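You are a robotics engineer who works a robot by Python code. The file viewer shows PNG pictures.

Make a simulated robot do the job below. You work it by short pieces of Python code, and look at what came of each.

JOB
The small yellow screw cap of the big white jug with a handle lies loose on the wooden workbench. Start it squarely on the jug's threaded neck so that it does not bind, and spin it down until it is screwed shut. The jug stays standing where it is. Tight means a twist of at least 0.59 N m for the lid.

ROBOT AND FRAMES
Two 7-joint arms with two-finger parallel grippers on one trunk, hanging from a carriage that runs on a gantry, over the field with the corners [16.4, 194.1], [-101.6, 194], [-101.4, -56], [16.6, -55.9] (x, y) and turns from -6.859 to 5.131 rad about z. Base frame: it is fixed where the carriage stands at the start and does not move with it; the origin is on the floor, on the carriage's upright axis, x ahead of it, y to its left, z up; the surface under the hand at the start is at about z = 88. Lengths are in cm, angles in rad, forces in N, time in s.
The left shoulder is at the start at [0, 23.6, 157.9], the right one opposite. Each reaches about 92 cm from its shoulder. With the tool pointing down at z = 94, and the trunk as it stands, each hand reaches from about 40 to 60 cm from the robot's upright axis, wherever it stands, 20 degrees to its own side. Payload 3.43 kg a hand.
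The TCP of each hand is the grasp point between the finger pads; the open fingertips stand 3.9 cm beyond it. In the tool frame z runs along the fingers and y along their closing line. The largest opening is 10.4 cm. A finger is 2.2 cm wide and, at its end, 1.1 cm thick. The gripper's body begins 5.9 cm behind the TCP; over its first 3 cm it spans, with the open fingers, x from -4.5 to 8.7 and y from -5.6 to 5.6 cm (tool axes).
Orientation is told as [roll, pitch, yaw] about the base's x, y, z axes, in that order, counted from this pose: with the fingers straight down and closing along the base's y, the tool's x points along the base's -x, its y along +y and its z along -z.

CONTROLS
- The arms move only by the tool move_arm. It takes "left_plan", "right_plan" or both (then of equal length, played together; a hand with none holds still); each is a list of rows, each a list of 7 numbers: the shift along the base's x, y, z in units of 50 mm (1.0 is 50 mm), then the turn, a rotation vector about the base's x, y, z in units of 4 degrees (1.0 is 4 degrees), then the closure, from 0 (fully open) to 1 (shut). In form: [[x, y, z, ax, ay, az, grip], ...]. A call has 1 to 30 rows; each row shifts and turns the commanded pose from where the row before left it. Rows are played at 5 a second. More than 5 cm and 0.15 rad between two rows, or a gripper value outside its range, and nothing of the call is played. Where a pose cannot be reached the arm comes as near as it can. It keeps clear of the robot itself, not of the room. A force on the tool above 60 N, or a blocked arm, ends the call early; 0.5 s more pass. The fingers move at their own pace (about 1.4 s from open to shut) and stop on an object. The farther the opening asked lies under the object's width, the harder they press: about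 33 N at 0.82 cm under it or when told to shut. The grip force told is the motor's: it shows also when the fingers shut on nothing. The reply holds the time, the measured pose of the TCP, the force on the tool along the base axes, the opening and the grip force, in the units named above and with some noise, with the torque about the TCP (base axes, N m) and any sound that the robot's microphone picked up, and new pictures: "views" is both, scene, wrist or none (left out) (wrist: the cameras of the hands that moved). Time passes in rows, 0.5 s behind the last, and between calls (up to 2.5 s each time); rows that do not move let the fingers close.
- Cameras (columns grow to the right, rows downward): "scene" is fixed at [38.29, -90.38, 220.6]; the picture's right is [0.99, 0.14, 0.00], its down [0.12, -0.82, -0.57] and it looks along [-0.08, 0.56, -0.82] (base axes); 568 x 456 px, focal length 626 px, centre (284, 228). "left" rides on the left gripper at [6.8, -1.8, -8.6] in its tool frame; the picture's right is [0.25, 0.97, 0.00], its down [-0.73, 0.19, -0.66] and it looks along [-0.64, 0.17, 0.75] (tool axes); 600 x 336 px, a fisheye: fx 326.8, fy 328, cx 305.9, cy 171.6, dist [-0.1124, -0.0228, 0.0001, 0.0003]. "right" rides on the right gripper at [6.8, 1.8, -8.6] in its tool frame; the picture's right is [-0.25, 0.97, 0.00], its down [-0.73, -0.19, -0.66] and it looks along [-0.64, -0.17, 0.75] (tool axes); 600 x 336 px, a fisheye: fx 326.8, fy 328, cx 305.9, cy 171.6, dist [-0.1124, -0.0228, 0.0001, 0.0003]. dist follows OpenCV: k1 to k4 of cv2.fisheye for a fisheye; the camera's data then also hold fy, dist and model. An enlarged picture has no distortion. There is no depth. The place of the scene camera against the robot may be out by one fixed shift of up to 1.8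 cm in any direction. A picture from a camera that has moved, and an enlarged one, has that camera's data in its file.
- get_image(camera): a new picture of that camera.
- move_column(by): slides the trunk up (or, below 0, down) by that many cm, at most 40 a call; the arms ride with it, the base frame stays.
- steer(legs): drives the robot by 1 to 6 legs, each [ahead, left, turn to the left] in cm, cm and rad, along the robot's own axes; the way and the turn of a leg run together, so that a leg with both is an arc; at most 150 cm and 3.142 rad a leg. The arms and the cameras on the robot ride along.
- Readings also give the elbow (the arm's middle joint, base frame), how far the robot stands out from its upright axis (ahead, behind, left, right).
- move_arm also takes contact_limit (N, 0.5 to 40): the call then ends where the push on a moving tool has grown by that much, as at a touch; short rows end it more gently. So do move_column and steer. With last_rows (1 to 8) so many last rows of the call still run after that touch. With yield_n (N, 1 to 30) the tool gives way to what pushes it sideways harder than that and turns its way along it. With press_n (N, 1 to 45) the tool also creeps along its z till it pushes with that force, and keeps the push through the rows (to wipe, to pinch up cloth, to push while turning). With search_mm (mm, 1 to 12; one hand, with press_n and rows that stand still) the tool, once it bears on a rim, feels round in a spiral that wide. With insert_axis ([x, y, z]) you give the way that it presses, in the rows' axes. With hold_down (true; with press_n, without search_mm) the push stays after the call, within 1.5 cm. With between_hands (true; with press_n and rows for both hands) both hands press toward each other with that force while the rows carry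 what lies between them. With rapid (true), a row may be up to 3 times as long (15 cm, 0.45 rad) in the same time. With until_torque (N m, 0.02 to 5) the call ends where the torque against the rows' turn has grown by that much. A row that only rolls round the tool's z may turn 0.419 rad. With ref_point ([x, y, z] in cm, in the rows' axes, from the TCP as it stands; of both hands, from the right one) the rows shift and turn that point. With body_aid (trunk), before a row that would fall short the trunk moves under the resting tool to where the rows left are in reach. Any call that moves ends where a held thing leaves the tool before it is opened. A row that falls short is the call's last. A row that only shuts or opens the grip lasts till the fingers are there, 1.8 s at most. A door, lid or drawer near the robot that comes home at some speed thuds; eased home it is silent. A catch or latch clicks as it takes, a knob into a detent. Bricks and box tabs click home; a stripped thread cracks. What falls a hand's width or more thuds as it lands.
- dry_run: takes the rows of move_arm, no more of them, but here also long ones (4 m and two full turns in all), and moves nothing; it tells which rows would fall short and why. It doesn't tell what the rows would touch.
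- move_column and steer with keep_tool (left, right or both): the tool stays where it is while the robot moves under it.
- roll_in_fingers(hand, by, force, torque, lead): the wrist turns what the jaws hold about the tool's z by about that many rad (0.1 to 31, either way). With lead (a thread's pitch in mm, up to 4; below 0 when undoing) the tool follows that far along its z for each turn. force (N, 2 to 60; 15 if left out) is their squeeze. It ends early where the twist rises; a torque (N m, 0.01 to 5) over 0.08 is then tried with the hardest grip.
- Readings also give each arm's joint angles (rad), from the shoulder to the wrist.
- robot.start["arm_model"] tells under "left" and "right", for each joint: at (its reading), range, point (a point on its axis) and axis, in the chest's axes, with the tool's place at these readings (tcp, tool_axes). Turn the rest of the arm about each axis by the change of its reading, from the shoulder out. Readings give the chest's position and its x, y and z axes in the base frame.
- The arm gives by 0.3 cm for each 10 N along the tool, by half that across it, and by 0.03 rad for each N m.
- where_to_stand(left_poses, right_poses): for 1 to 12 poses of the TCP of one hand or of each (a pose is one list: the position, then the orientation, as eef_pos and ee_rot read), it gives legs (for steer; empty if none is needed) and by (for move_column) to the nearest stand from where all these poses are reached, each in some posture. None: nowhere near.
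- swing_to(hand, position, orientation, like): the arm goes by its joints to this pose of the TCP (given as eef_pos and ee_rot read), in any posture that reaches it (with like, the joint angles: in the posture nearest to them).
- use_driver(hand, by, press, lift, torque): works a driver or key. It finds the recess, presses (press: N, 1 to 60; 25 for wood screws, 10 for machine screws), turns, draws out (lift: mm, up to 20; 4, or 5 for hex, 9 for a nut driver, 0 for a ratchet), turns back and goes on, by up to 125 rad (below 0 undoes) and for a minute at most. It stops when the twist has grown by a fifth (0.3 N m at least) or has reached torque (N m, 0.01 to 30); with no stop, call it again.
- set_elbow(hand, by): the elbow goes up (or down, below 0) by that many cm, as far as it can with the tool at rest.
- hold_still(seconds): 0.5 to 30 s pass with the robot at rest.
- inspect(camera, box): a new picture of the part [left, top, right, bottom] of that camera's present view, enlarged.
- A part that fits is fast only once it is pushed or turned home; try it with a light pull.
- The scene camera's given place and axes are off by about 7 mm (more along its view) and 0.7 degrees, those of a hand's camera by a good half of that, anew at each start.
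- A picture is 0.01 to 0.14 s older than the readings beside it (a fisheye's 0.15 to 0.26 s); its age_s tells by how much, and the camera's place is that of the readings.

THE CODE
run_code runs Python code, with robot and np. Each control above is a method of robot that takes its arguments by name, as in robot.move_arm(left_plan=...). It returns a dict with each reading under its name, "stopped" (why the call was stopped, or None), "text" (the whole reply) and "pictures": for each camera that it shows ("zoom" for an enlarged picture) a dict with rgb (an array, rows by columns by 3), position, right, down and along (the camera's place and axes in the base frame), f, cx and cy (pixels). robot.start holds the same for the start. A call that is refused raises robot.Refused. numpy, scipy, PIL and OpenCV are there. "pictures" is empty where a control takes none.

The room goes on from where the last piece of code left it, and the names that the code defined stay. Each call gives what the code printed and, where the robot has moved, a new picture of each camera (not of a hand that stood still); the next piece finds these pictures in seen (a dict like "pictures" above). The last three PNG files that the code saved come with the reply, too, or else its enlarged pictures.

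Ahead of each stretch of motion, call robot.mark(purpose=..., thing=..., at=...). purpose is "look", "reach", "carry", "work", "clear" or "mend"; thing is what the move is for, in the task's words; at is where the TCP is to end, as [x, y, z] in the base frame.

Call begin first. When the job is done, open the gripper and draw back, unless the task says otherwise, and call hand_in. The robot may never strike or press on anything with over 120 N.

Request:
begin()

```text
The code runs in /workdir/runs/start0.
t: 0.0
left_eef_pos: [32.85, -2.99, 100.11]
left_ee_rot: [-0.001, 0.0, 0.001]
left_contact_force: [-0.2, 0.1, 0.3]
left_ft_torque: [0.0, 0.03, 0.01]
left_grip_width: 10.41
left_grip_force: 0.1
left_joint angles: [-0.682, -0.084, 0.234, 1.391, 0.595, -1.869, 1.278]
left_elbow: [3.63, 20.61, 126.14]
right_eef_pos: [28.58, -42.95, 130.9]
right_ee_rot: [-0.002, 0.001, -0.001]
right_contact_force: [0.5, -0.2, 0.6]
right_ft_torque: [0.02, -0.01, -0.02]
right_grip_width: 10.37
right_grip_force: 0.0
right_joint angles: [0.597, -0.96, 1.607, 1.414, 1.847, 2.861, 1.25]
right_elbow: [-0.49, -23.22, 137.79]
trunk travel left (down, up): [-59.2, 4.8]
robot x, y, heading: [-0.21, 0.14, -0.005]
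stands out: [38.6, 19.9, 33.6, 49.6]
chest position: [-0.03, 0.01, 157.9]
chest axes: [[1.0, 0.0, 0.0], [0.0, 1.0, 0.0], [0.0, 0.0, 1.0]]
at 0 s; pictures: scene, right, left
```

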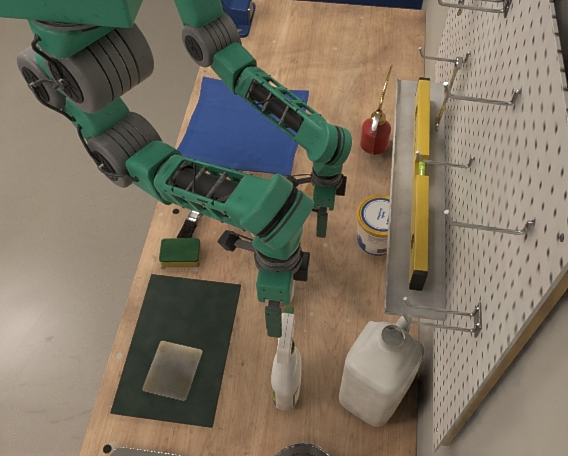

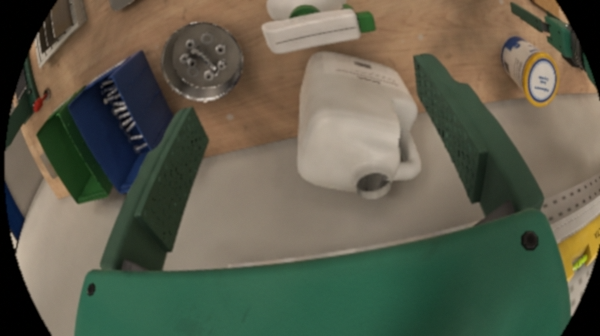

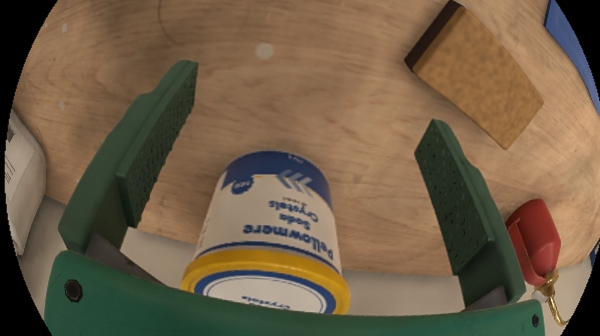

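```python
from PIL import Image
import numpy as np
print(robot.start.keys())
for k,p in robot.start['pictures'].items():
    print(k,{a:(b if a!='rgb' else b.shape) for a,b in p.items()})
print(robot.start['arm_model'])
def save(p,name,s=1):
    im=Image.fromarray(np.asarray(p['rgb']).astype('uint8'))
    if s!=1: im=im.resize((int(im.width*s),int(im.height*s)),Image.LANCZOS)
    im.save(name)
save(robot.start['pictures']['scene'],'a.png',2.2)
save(robot.start['pictures']['right'],'b.png',2)
save(robot.start['pictures']['left'],'c.png',2)
```

```text
dict_keys(['stopped', 'text', 't', 'left_eef_pos', 'left_ee_rot', 'left_contact_force', 'left_ft_torque', 'left_grip_width', 'left_grip_force', 'left_joint angles', 'left_elbow', 'right_eef_pos', 'right_ee_rot', 'right_contact_force', 'right_ft_torque', 'right_grip_width', 'right_grip_force', 'right_joint angles', 'right_elbow', 'trunk travel left (down, up)', 'robot x, y, heading', 'stands out', 'chest position', 'chest axes', 'pictures', 'arm_model'])
scene {'position': array([ 38.29, -90.38, 220.6 ]), 'right': array([0.9899, 0.142 , 0.    ]), 'down': array([ 0.117 , -0.8159, -0.5663]), 'along': array([-0.0804,  0.5605, -0.8242]), 'f': 626.4, 'cx': 284.0, 'cy': 228.0, 'age_s': 0.077, 'rgb': (456, 568, 3)}
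right {'position': array([ 21.68, -41.15, 139.61]), 'right': array([2.525e-01, 9.676e-01, 5.000e-04]), 'down': array([ 0.7303, -0.1908,  0.6559]), 'along': array([ 0.6347, -0.1653, -0.7549]), 'f': 326.8, 'cx': 305.9, 'cy': 171.6, 'fy': 328.0, 'dist': array([-1.124e-01, -2.280e-02,  1.000e-04,  3.000e-04]), 'model': 'fisheye', 'age_s': 0.225, 'rgb': (336, 600, 3)}
left {'position': array([ 25.91,  -4.88, 108.78]), 'right': array([-2.525e-01,  9.676e-01, -4.000e-04]), 'down': array([0.7305, 0.1909, 0.6557]), 'along': array([ 0.6345,  0.1653, -0.755 ]), 'f': 326.8, 'cx': 305.9, 'cy': 171.6, 'fy': 328.0, 'dist': array([-1.124e-01, -2.280e-02,  1.000e-04,  3.000e-04]), 'model': 'fisheye', 'age_s': 0.16, 'rgb': (336, 600, 3)}
{'left': {'at': [-0.68242, -0.08395, 0.23318, 1.3919, 0.59568, -1.86907, 1.27758], 'range': [[-1.8675, 1.8675], [-1.15192, 2.16421], [-0.45379, 1.65806], [0.03491, 2.56563], [-2.86234, 2.86234], [-2.86234, 2.86234], [-3.00197, 3.00197]], 'point': [[0.0, 23.59, 10.28], [0.0, 23.59, 0.0], [-1.05, 24.45, -16.11], [3.69, 20.59, -31.54], [12.96, 13.06, -35.65], [32.82, -3.08, -36.41], [32.82, -3.08, -43.41]], 'axis': [[0.0, 0.0, 1.0], [-0.6306, -0.7761, 0.0], [-0.6306, -0.7761, 0.0], [-0.6306, -0.7761, 0.0], [-0.7757, 0.6303, 0.0297], [-0.8289, -0.2501, 0.5005], [0.0002, 0.0005, 1.0]], 'slides': [False, False, False, False, False, False, False], 'tcp': [32.82, -3.09, -57.86], 'tool_axes': [[-1.0, 0.0, 0.0002], [0.0, 1.0, -0.0005], [-0.0002, -0.0005, -1.0]]}, 'right': {'at': [0.59655, -0.96045, 1.6071, 1.41354, 1.84691, 2.8599, 1.25035], 'range': [[-1.8675, 1.8675], [-1.15192, 2.16421], [-0.45379, 1.65806], [0.03491, 2.56563], [-2.86234, 2.86234], [-2.86234, 2.86234], [-3.00197, 3.00197]], 'point': [[0.0, -23.59, 10.28], [0.0, -23.59, 0.0], [-10.96, -16.15, -9.27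], [-0.42, -23.3, -19.91], [9.83, -30.27, -17.56], [28.53, -42.97, -5.52], [28.53, -42.97, -12.52]], 'axis': [[0.0, 0.0, -1.0], [-0.5619, -0.8272, 0.0], [-0.5619, -0.8272, 0.0], [-0.5619, -0.8272, 0.0], [0.7301, -0.4959, 0.4701], [0.8218, -0.2728, -0.5002], [-0.0001, 0.0, -1.0]], 'slides': [False, False, False, False, False, False, False], 'tcp': [28.53, -42.97, -26.97], 'tool_axes': [[-1.0, 0.0, 0.0001], [0.0, 1.0, 0.0], [-0.0001, 0.0, -1.0]]}}
at 0 s; pictures: a.png, b.png, c.png
```

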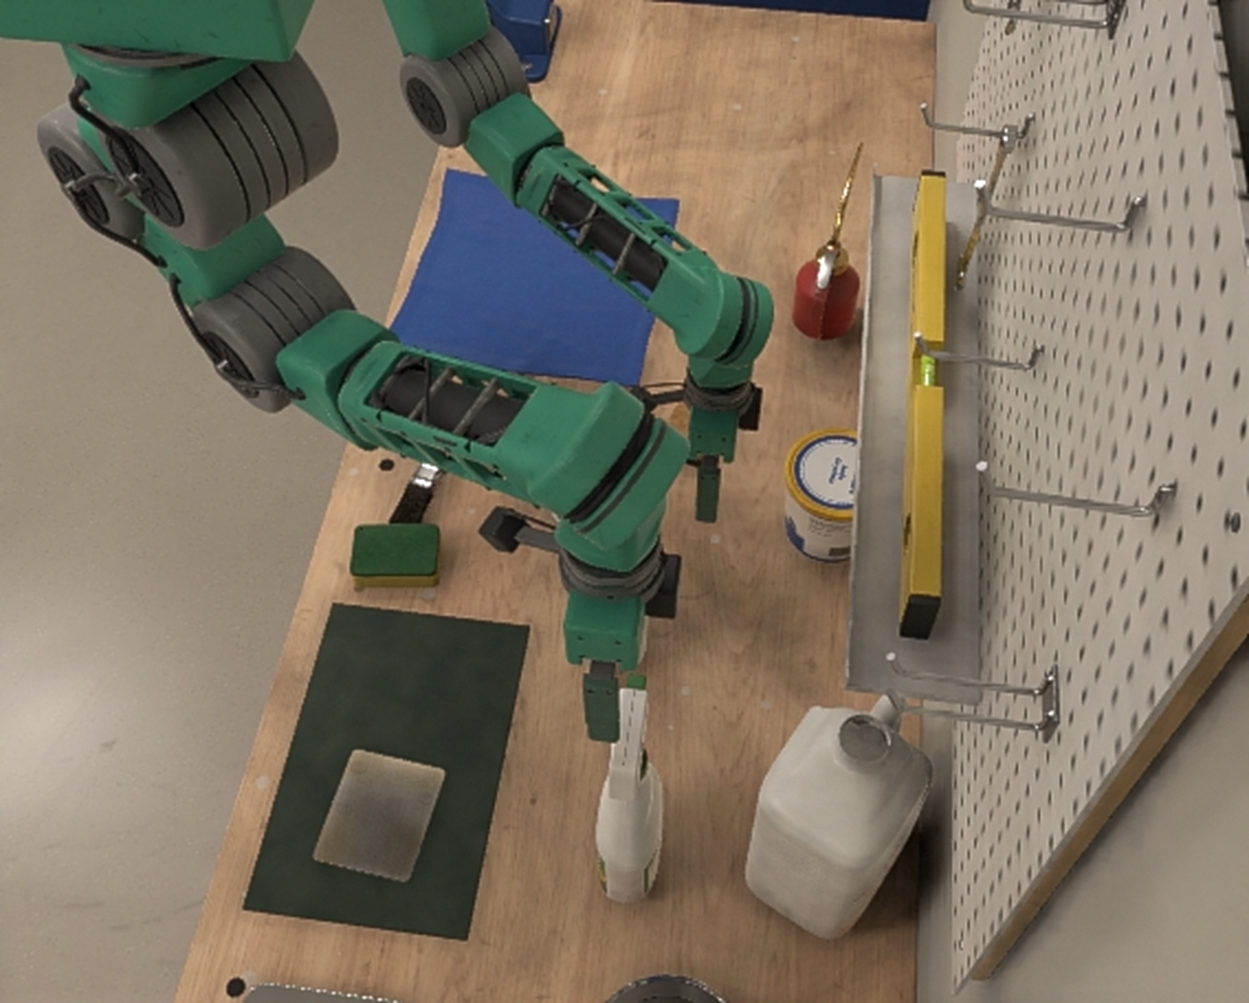

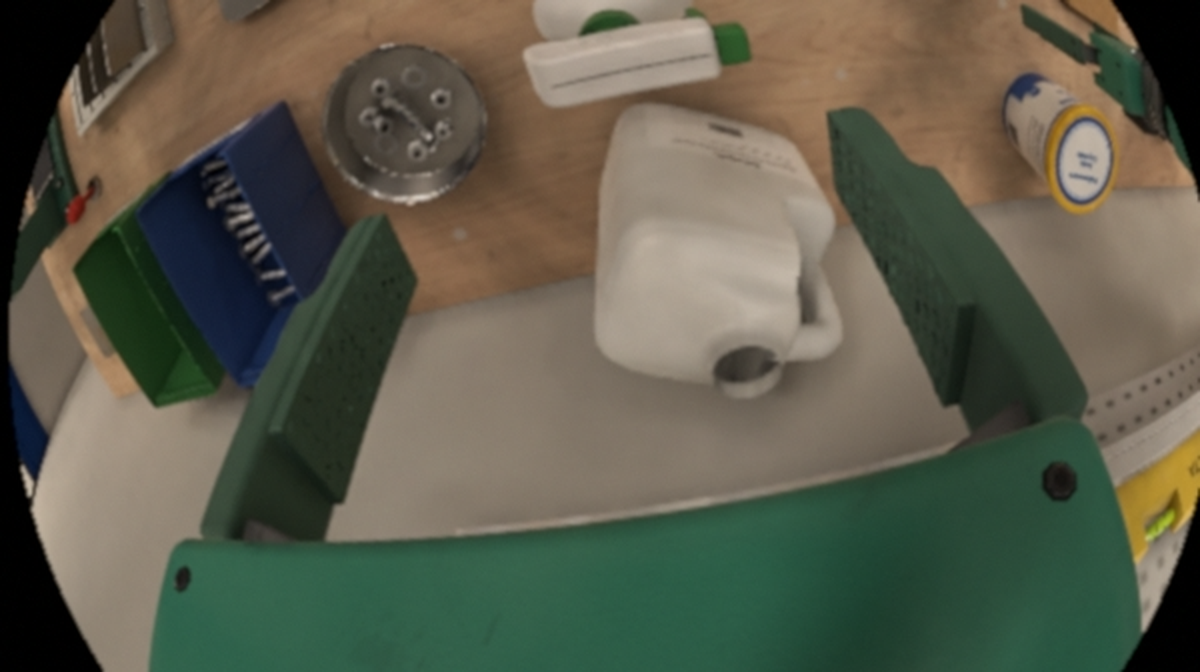

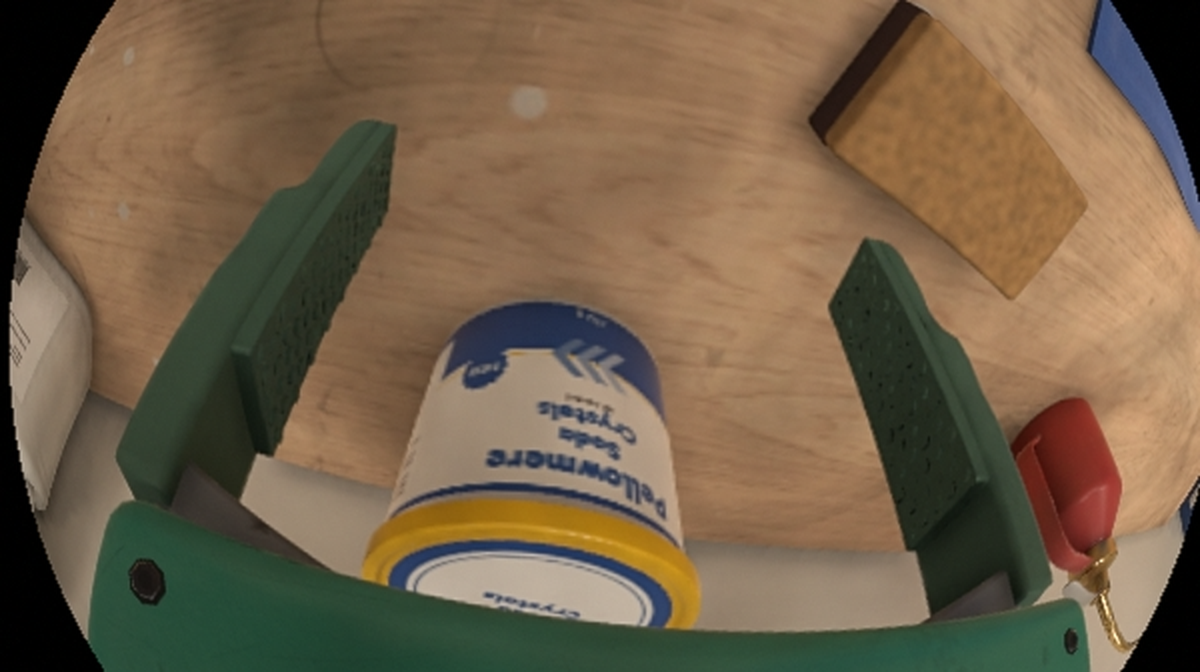

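```python
r1=robot.inspect(camera='scene',box=[200,150,360,280]); save(r1['pictures']['zoom'],'a.png',1.5)
r2=robot.inspect(camera='scene',box=[220,250,380,380]); save(r2['pictures']['zoom'],'b.png',1.5)
r3=robot.inspect(camera='scene',box=[320,290,480,440]); save(r3['pictures']['zoom'],'c.png',1.5)
print({a:(b if a!='rgb' else b.shape) for a,b in r1['pictures']['zoom'].items()})
```

```text
{'position': array([ 38.29, -90.38, 220.6 ]), 'right': array([0.9899, 0.142 , 0.    ]), 'down': array([ 0.117 , -0.8159, -0.5663]), 'along': array([-0.0804,  0.5605, -0.8242]), 'f': 2197.3, 'cx': 298.0, 'cy': 273.6, 'age_s': 0.077, 'rgb': (456, 568, 3)}
at 0 s; pictures: a.png, b.png, c.png
```

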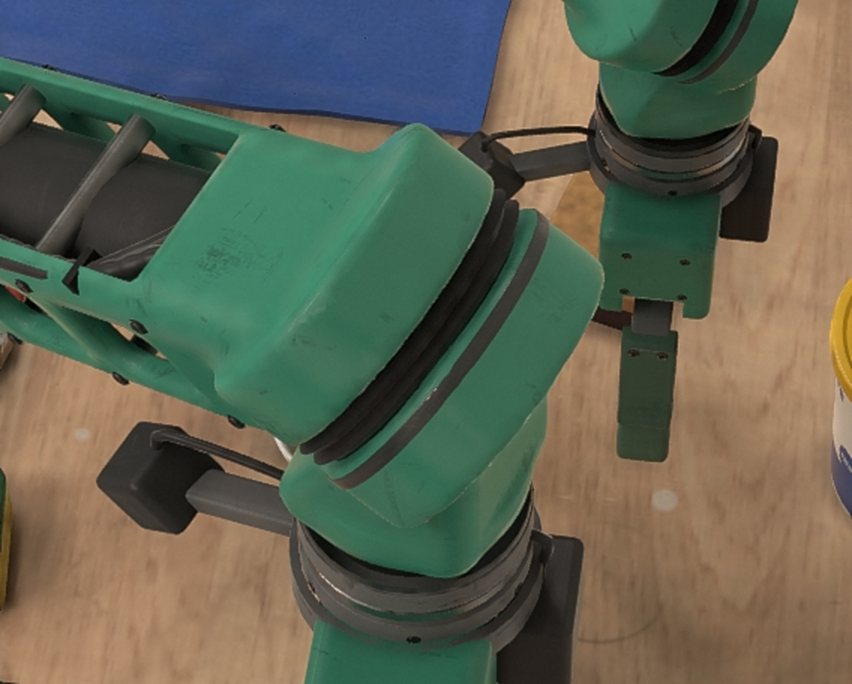

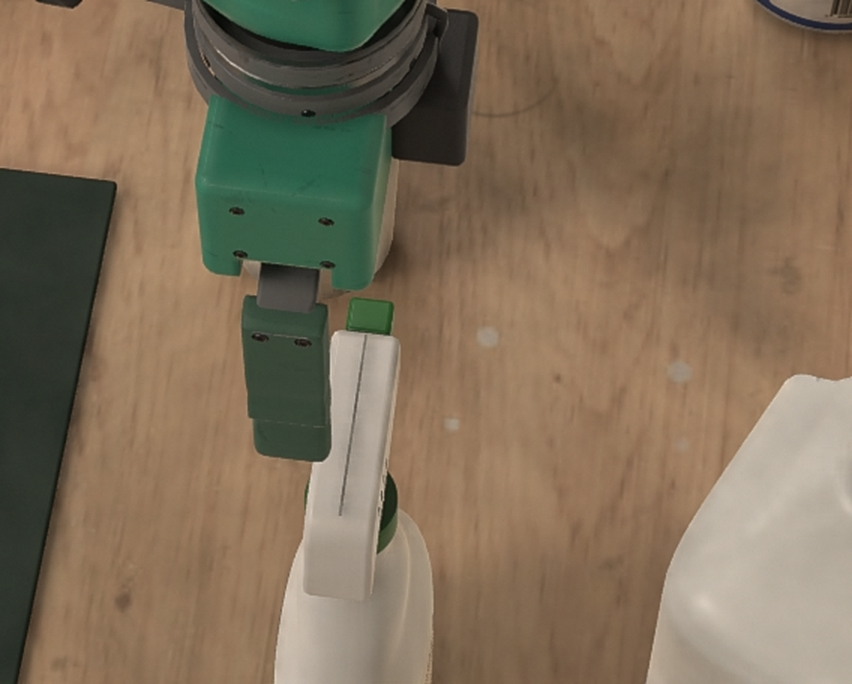

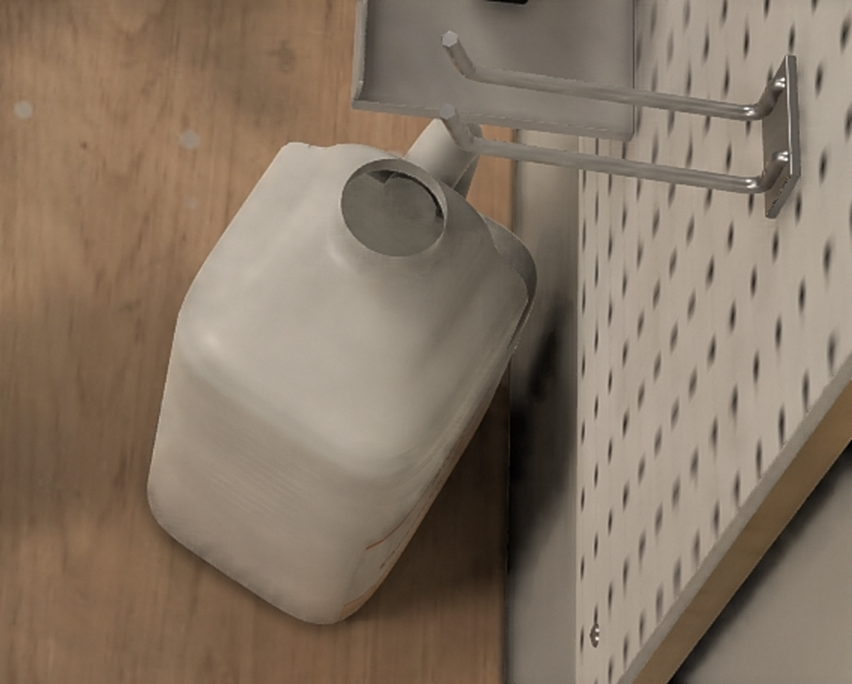

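```python
import cv2
from scipy.spatial.transform import Rotation as Rot
def ray(p,u,v):
    if p.get('model')=='fisheye':
        K=np.array([[p['f'],0,p['cx']],[0,p['fy'],p['cy']],[0,0,1.]])
        xy=cv2.fisheye.undistortPoints(np.array([[[u,v]]],float),K,np.array(p['dist'],float))[0,0]
    else:
        xy=[(u-p['cx'])/p['f'],(v-p['cy'])/p.get('fy',p['f'])]
    d=xy[0]*np.array(p['right'])+xy[1]*np.array(p['down'])+np.array(p['along'])
    return np.array(p['position'],float),d/np.linalg.norm(d)
def atz(p,u,v,z):
    o,d=ray(p,u,v); return o+d*(z-o[2])/d[2]
def proj(p,X):
    X=np.atleast_2d(X)-np.array(p['position'])
    c=np.stack([X@p['right'],X@p['down'],X@p['along']],1)
    if p.get('model')=='fisheye':
        r=np.hypot(c[:,0],c[:,1]); th=np.arctan2(r,c[:,2]); k=p['dist']
        td=th*(1+k[0]*th**2+k[1]*th**4+k[2]*th**6+k[3]*th**8)
        return np.stack([p['cx']+p['f']*td*c[:,0]/r,p['cy']+p['fy']*td*c[:,1]/r],1)
    return np.stack([p['cx']+p['f']*c[:,0]/c[:,2],p['cy']+p.get('fy',p['f'])*c[:,1]/c[:,2]],1)
def tri(*rs):
    A=np.zeros((3,3));b=np.zeros(3)
    for o,d in rs:
        M=np.eye(3)-np.outer(d,d);A+=M;b+=M@o
    X=np.linalg.solve(A,b)
    return X,[float(np.linalg.norm(np.cross(X-o,d))) for o,d in rs]
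np.set_printoptions(precision=2,suppress=True,linewidth=160)
S0=robot.start['pictures']['scene'];R0=robot.start['pictures']['right'];L0=robot.start['pictures']['left']
print('neck',tri(ray(S0,393.5,335.5),ray(R0,373,182.5)))
print('spray nozzle',tri(ray(S0,289,310),ray(R0,372,22)))
print('tub top',tri(ray(S0,378,214),ray(R0,542,80)))
print('spot',tri(ray(S0,325,245),ray(L0,264.5,51)))
print('spot2',tri(ray(S0,347.5,320),ray(R0,420,36)))
for n,(u,v) in dict(hid1=(285,303),hid2=(253,232),spraybase=(286,402),jugb1=(340,402),jugb2=(377,426),edge1=(416,450),edge2=(425,15),fedge1=(80,450),fedge2=(200,70),tubbase=(376,244),sponge=(180,260)).items(): print(n,atz(S0,u,v,88))
z=[]
z.append(robot.inspect(camera='right',box=[420,0,600,120])['pictures']['zoom'])
z.append(robot.inspect(camera='right',box=[0,0,250,200])['pictures']['zoom'])
z.append(robot.inspect(camera='scene',box=[120,130,280,260])['pictures']['zoom'])
for i,p in enumerate(z): save(p,'abc'[i]+'.png',1.5)
```

```text
neck (array([ 51.05, -38.73, 110.67]), [1.4674161941274575, 1.4674161941274602])
spray nozzle (array([ 30.56, -36.37, 111.98]), [1.2120366740101596, 1.2120366740101607])
tub top (array([48.74,  2.59, 93.57]), [0.8017948982217447, 0.8017948982217408])
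spot (array([35.06, -5.03, 88.21]), [1.5303415250020906, 1.5303415250020853])
spot2 (array([ 43.15, -22.77,  82.77]), [1.551581652975141, 1.5515816529751492])
hid1 [ 28.66 -21.55  88.  ]
hid2 [17.68 -2.56 88.  ]
spraybase [ 32.25 -45.21  88.  ]
jugb1 [ 43.77 -43.56  88.  ]
jugb2 [ 51.98 -47.6   88.  ]
edge1 [ 60.24 -51.4   88.  ]
edge2 [59.84 92.24 88.  ]
fedge1 [ -8.46 -61.26  88.  ]
fedge2 [-8.93 55.04 88.  ]
tubbase [49.04 -1.76 88.  ]
sponge [  1.18 -13.41  88.  ]
at 0 s; pictures: a.png, b.png, c.png
```

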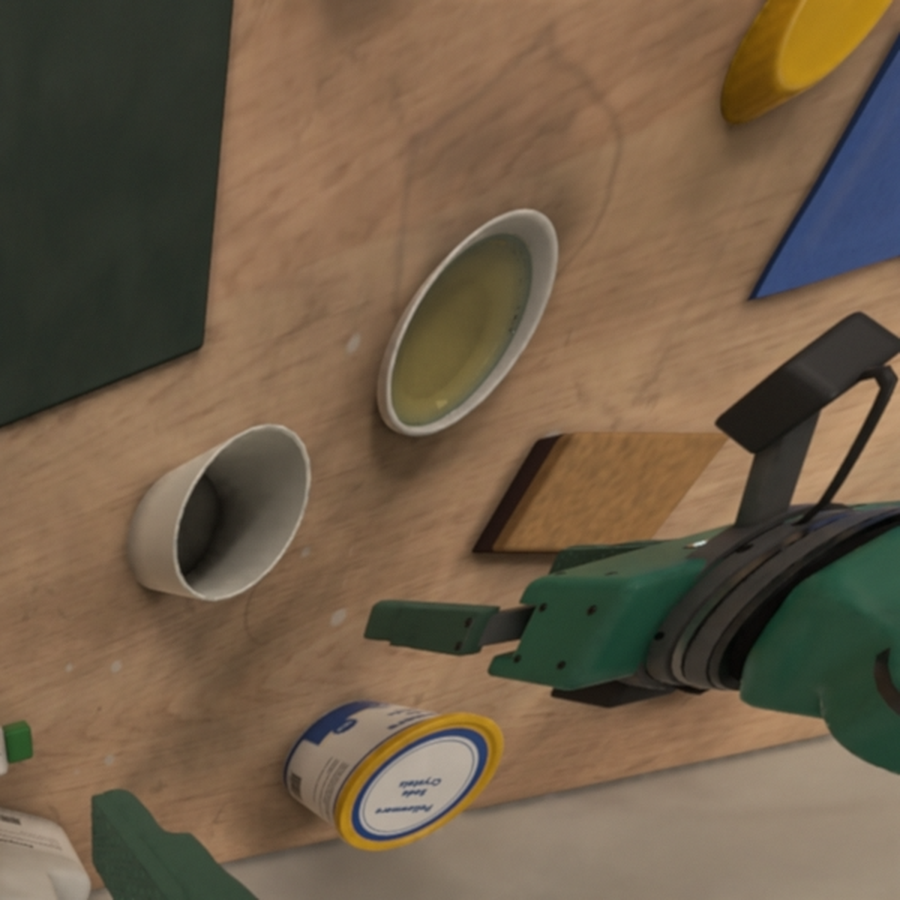

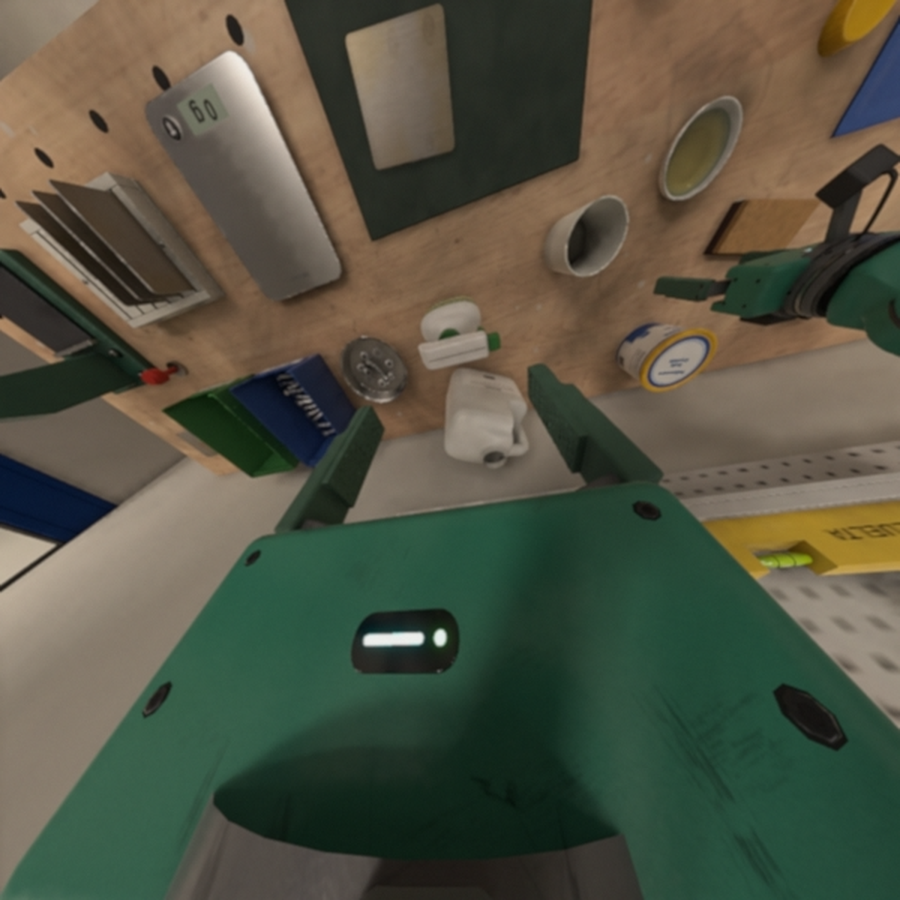

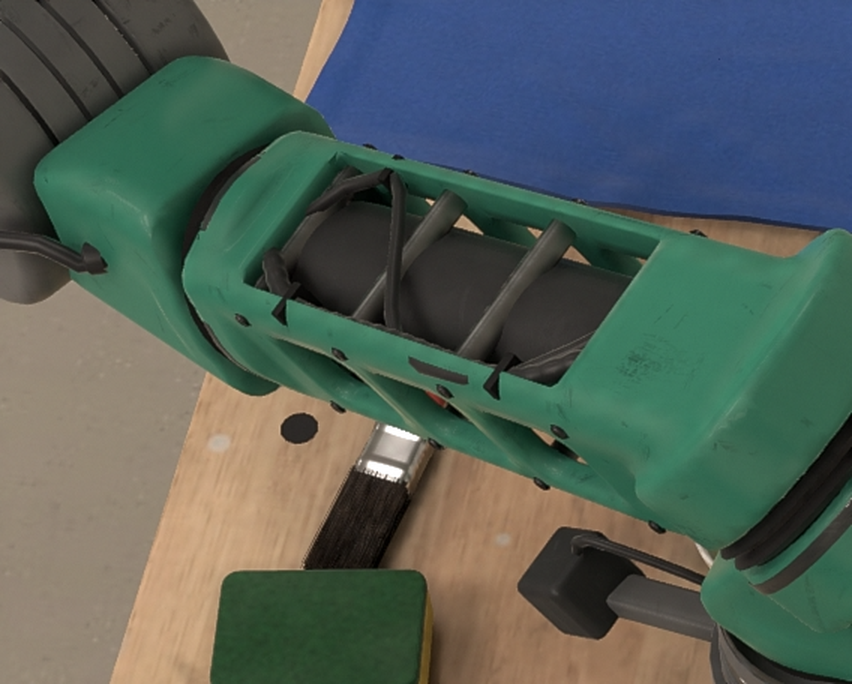

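```python
for p in z[:2]: print({a:(b if a!='rgb' else b.shape) for a,b in p.items()})
Z=z[0]
def a0(u,v,zz): return atz(Z,u/1.5,v/1.5,zz)
print('cap base pts',a0(735,124,88),a0(722,100,88),a0(762,10,88),'top',a0(790,90,90.5),a0(780,70,90.5),a0(890,5,90.5),a0(805,2,90.5))
print('bowl',a0(468,322,92),a0(410,434,92),a0(530,210,92))
print('cup',a0(243,512,98),a0(170,535,88))
print('cloth corner',a0(750,298,88), atz(S0,291,175,88))
print('mat corner',a0(201,347,88), atz(S0,240.5,284,88))
print('spot',a0(338,617,88),atz(S0,325,245,88),atz(L0,264.5,51,88))
zz=[robot.inspect(camera='left',box=[380,0,600,140])['pictures']['zoom'],robot.inspect(camera='right',box=[480,0,560,60])['pictures']['zoom'],robot.inspect(camera='left',box=[0,0,250,200])['pictures']['zoom']]
for i,p in enumerate(zz): save(p,'abc'[i]+'.png',1.5)
```

```text
{'position': array([ 21.68, -41.15, 139.61]), 'right': array([0.25, 0.97, 0.  ]), 'down': array([ 0.73, -0.19,  0.66]), 'along': array([ 0.63, -0.17, -0.75]), 'f': 303.7, 'cx': -51.5, 'cy': 651.1, 'age_s': 0.225, 'rgb': (600, 600, 3)}
{'position': array([ 21.68, -41.15, 139.61]), 'right': array([0.25, 0.97, 0.  ]), 'down': array([ 0.73, -0.19,  0.66]), 'along': array([ 0.63, -0.17, -0.75]), 'f': 139.9, 'cx': 299.8, 'cy': 299.8, 'age_s': 0.225, 'rgb': (600, 600, 3)}
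cap base pts [14.34  8.78 88.  ] [13.29  7.47 88.  ] [10.86  7.49 88.  ] top [14.28  8.39 90.5 ] [13.49  7.39 90.5 ] [12.86 11.23 90.5 ] [11.69  7.04 90.5 ]
bowl [18.52 -5.6  92.  ] [22.76 -7.14 92.  ] [15.08 -4.11 92.  ]
cup [ 23.65 -20.41  98.  ] [ 24.05 -20.93  88.  ]
cloth corner [21.84 14.78 88.  ] [24.76 17.42 88.  ]
mat corner [ 14.83 -19.73  88.  ] [ 17.27 -17.97  88.  ]
spot [33.38 -5.97 88.  ] [36.33 -3.88 88.  ] [33.7  -5.74 88.  ]
at 0 s; pictures: a.png, b.png, c.png
```

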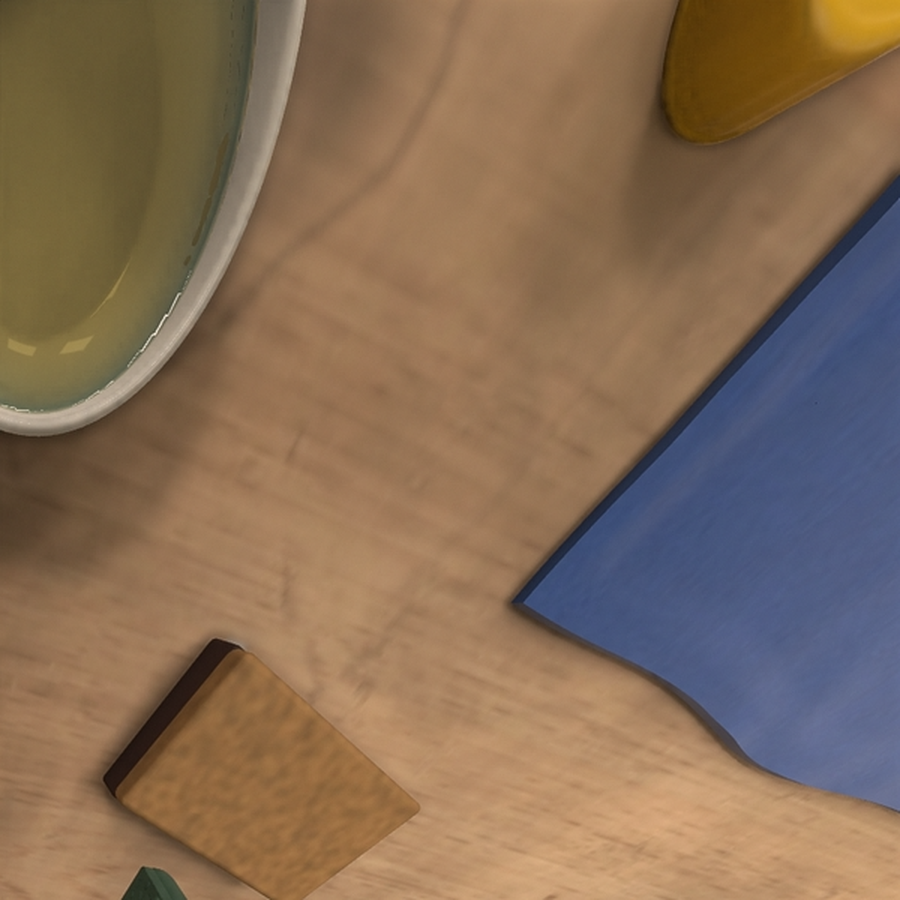

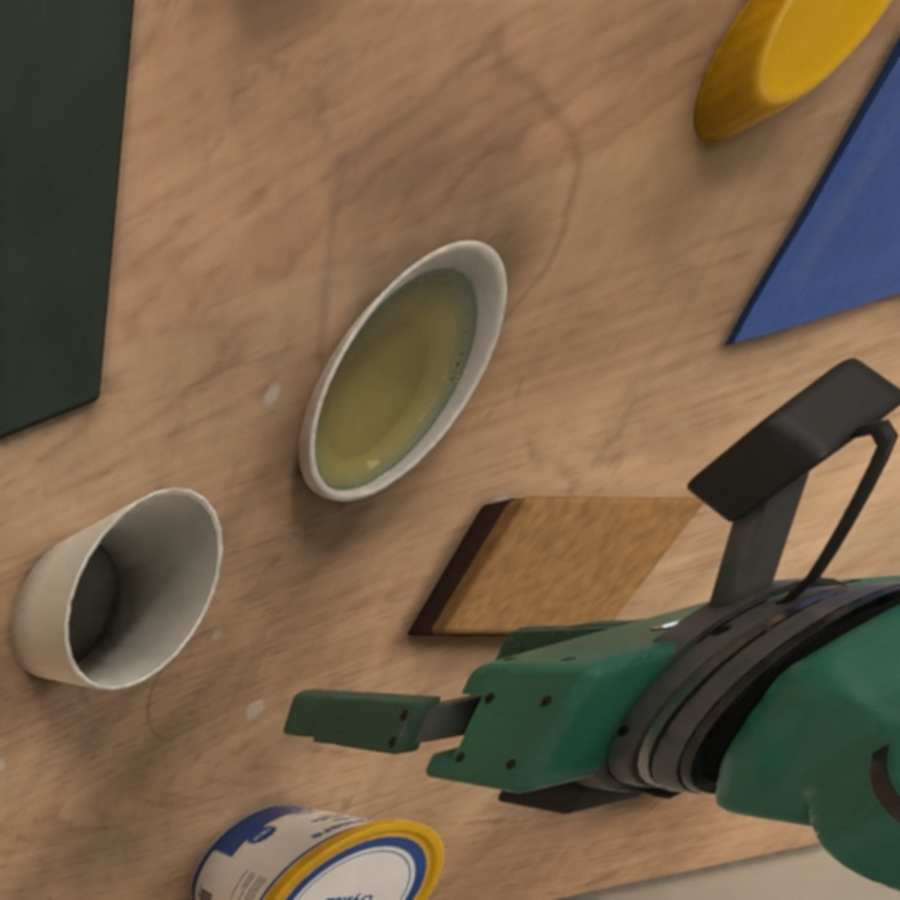

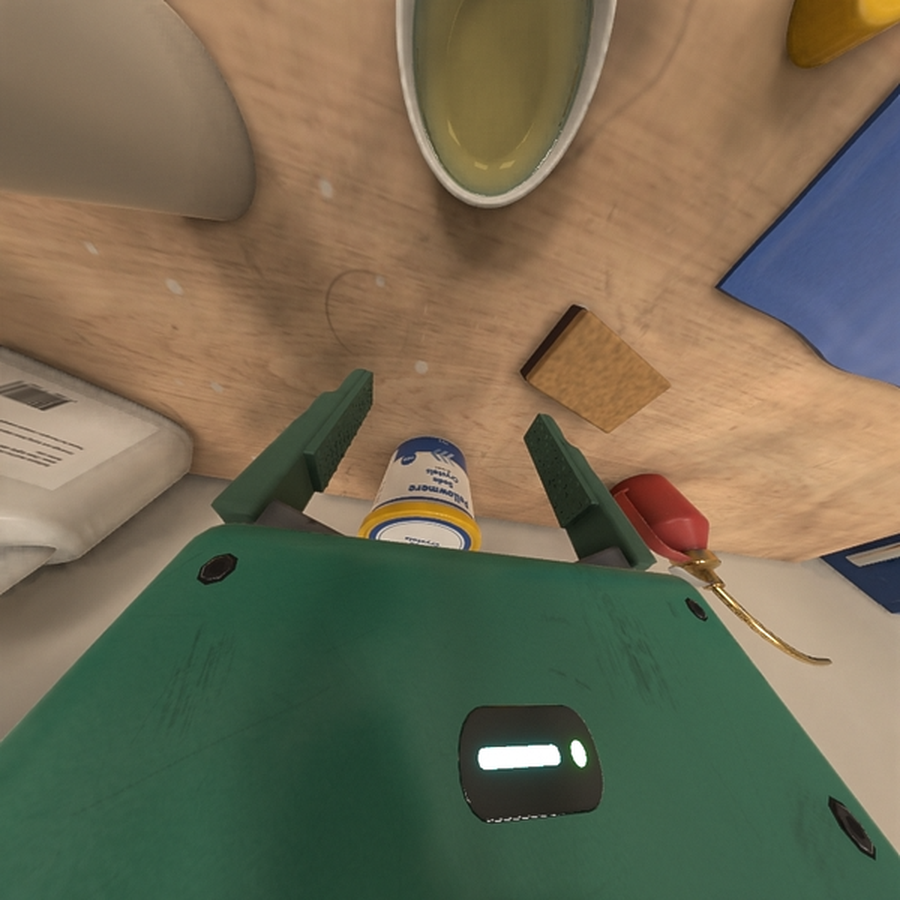

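```python
RJ=robot.inspect(camera='right',box=[280,40,440,200])['pictures']['zoom']
RN=robot.inspect(camera='right',box=[340,130,430,220])['pictures']['zoom']
LJ=robot.inspect(camera='left',box=[0,110,90,280])['pictures']['zoom']
for i,p in enumerate([RJ,RN,LJ]):
    save(p,'abc'[i]+'.png',1.5); print(p['f'],p['cx'],p['cy'],p['rgb'].shape)
```

```text
1042.8 89.7 500.0 (600, 600, 3)
1955.4 -205.1 277.4 (600, 600, 3)
139.9 299.8 299.8 (600, 600, 3)
at 0 s; pictures: a.png, b.png, c.png
```

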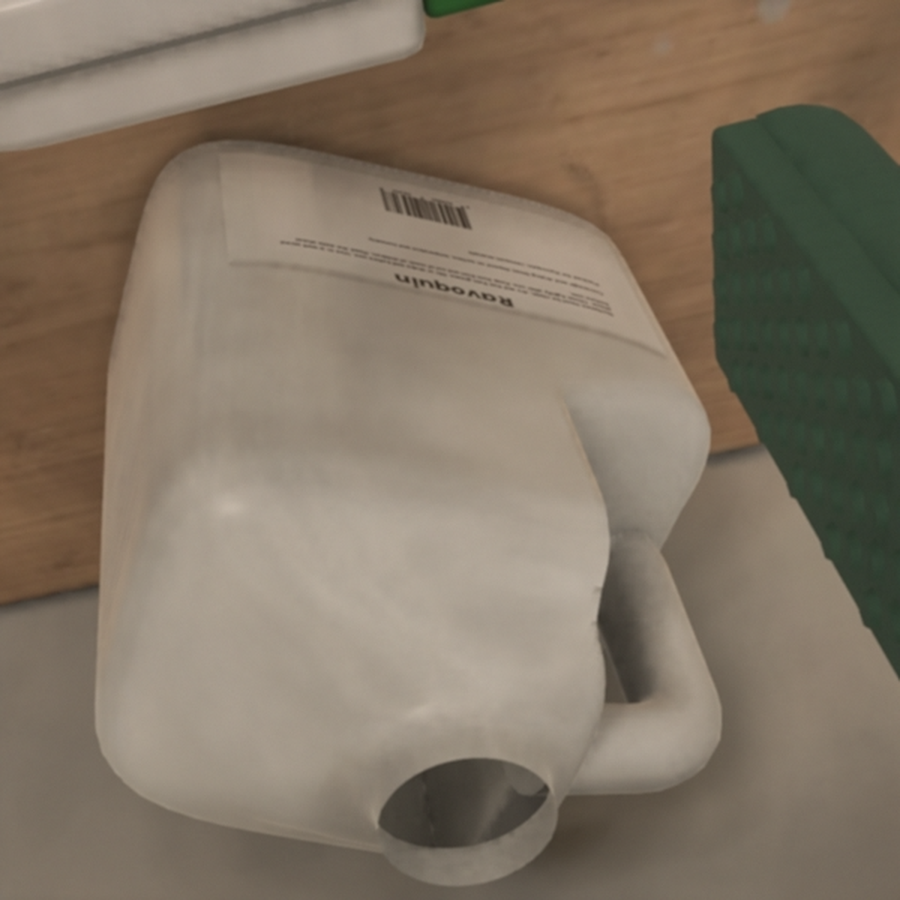

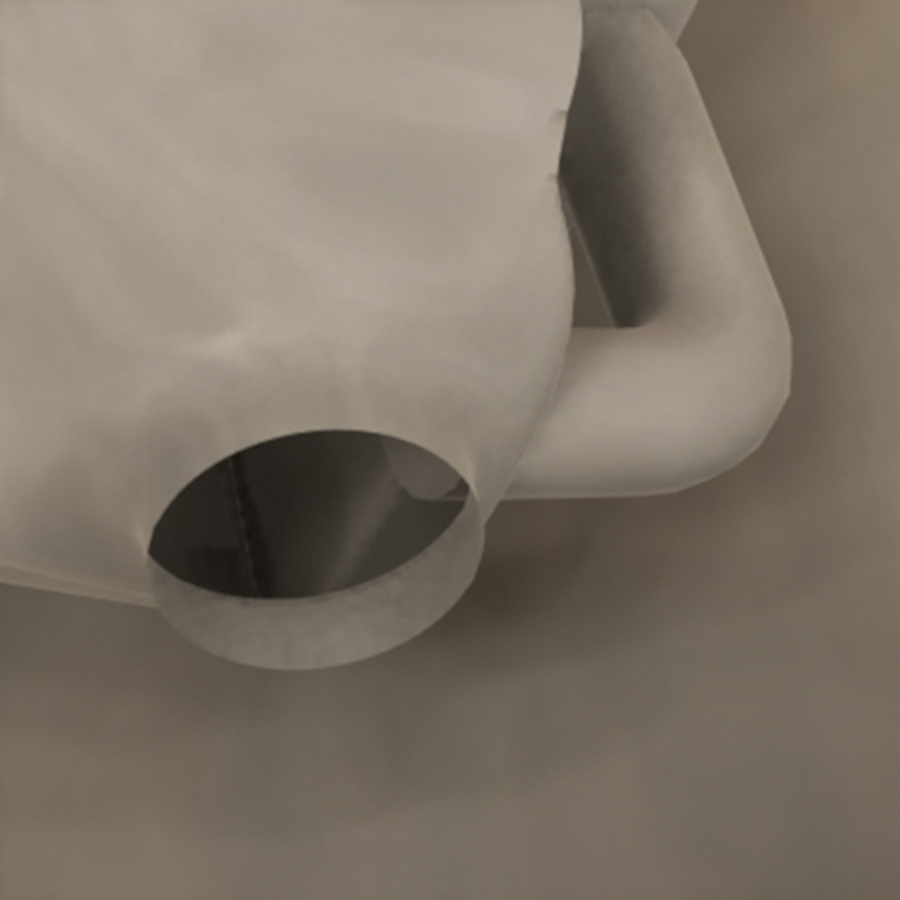

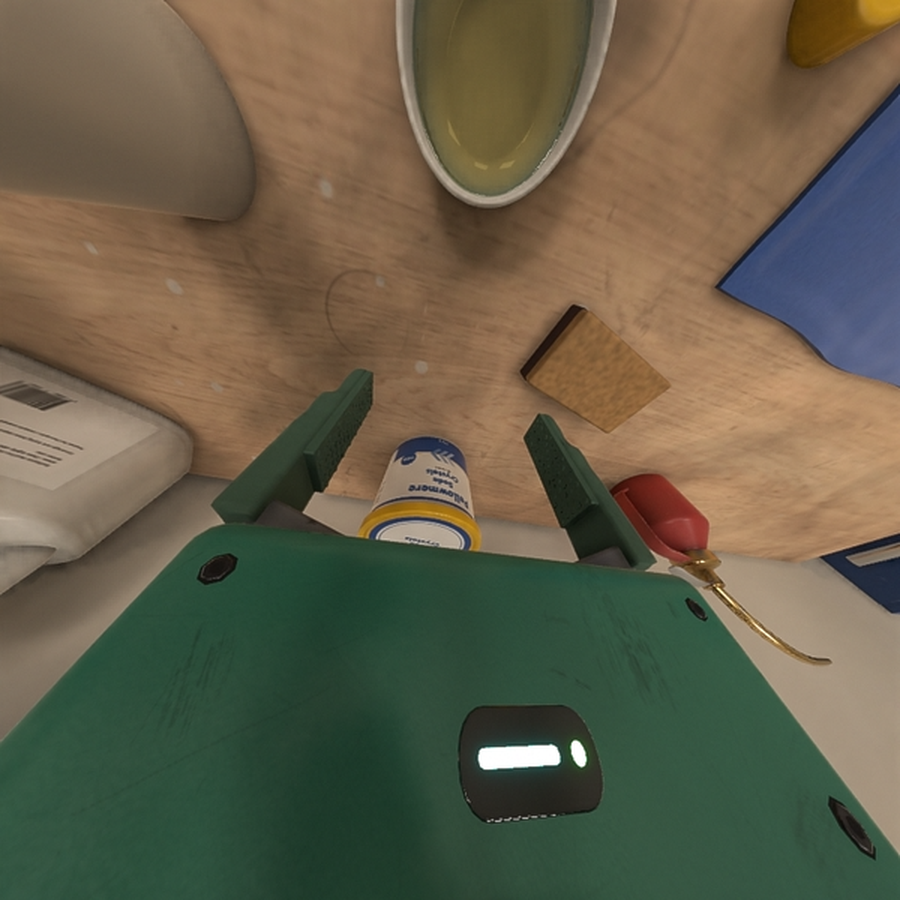

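```python
SN=robot.inspect(camera='scene',box=[346,297,441,373])['pictures']['zoom']
SS=robot.inspect(camera='scene',box=[340,120,560,340])['pictures']['zoom']
SM=robot.inspect(camera='scene',box=[90,270,320,456])['pictures']['zoom']
for i,p in enumerate([SN,SS,SM]):
    save(p,'abc'[i]+'.png',2); print(p['f'],p['cx'],p['cy'],p['rgb'].shape)
```

```text
3745.4 -370.7 -411.7 (456, 568, 3)
1298.4 -20.7 223.9 (456, 568, 3)
1535.8 477.7 -103.0 (456, 568, 3)
at 0 s; pictures: a.png, b.png, c.png
```

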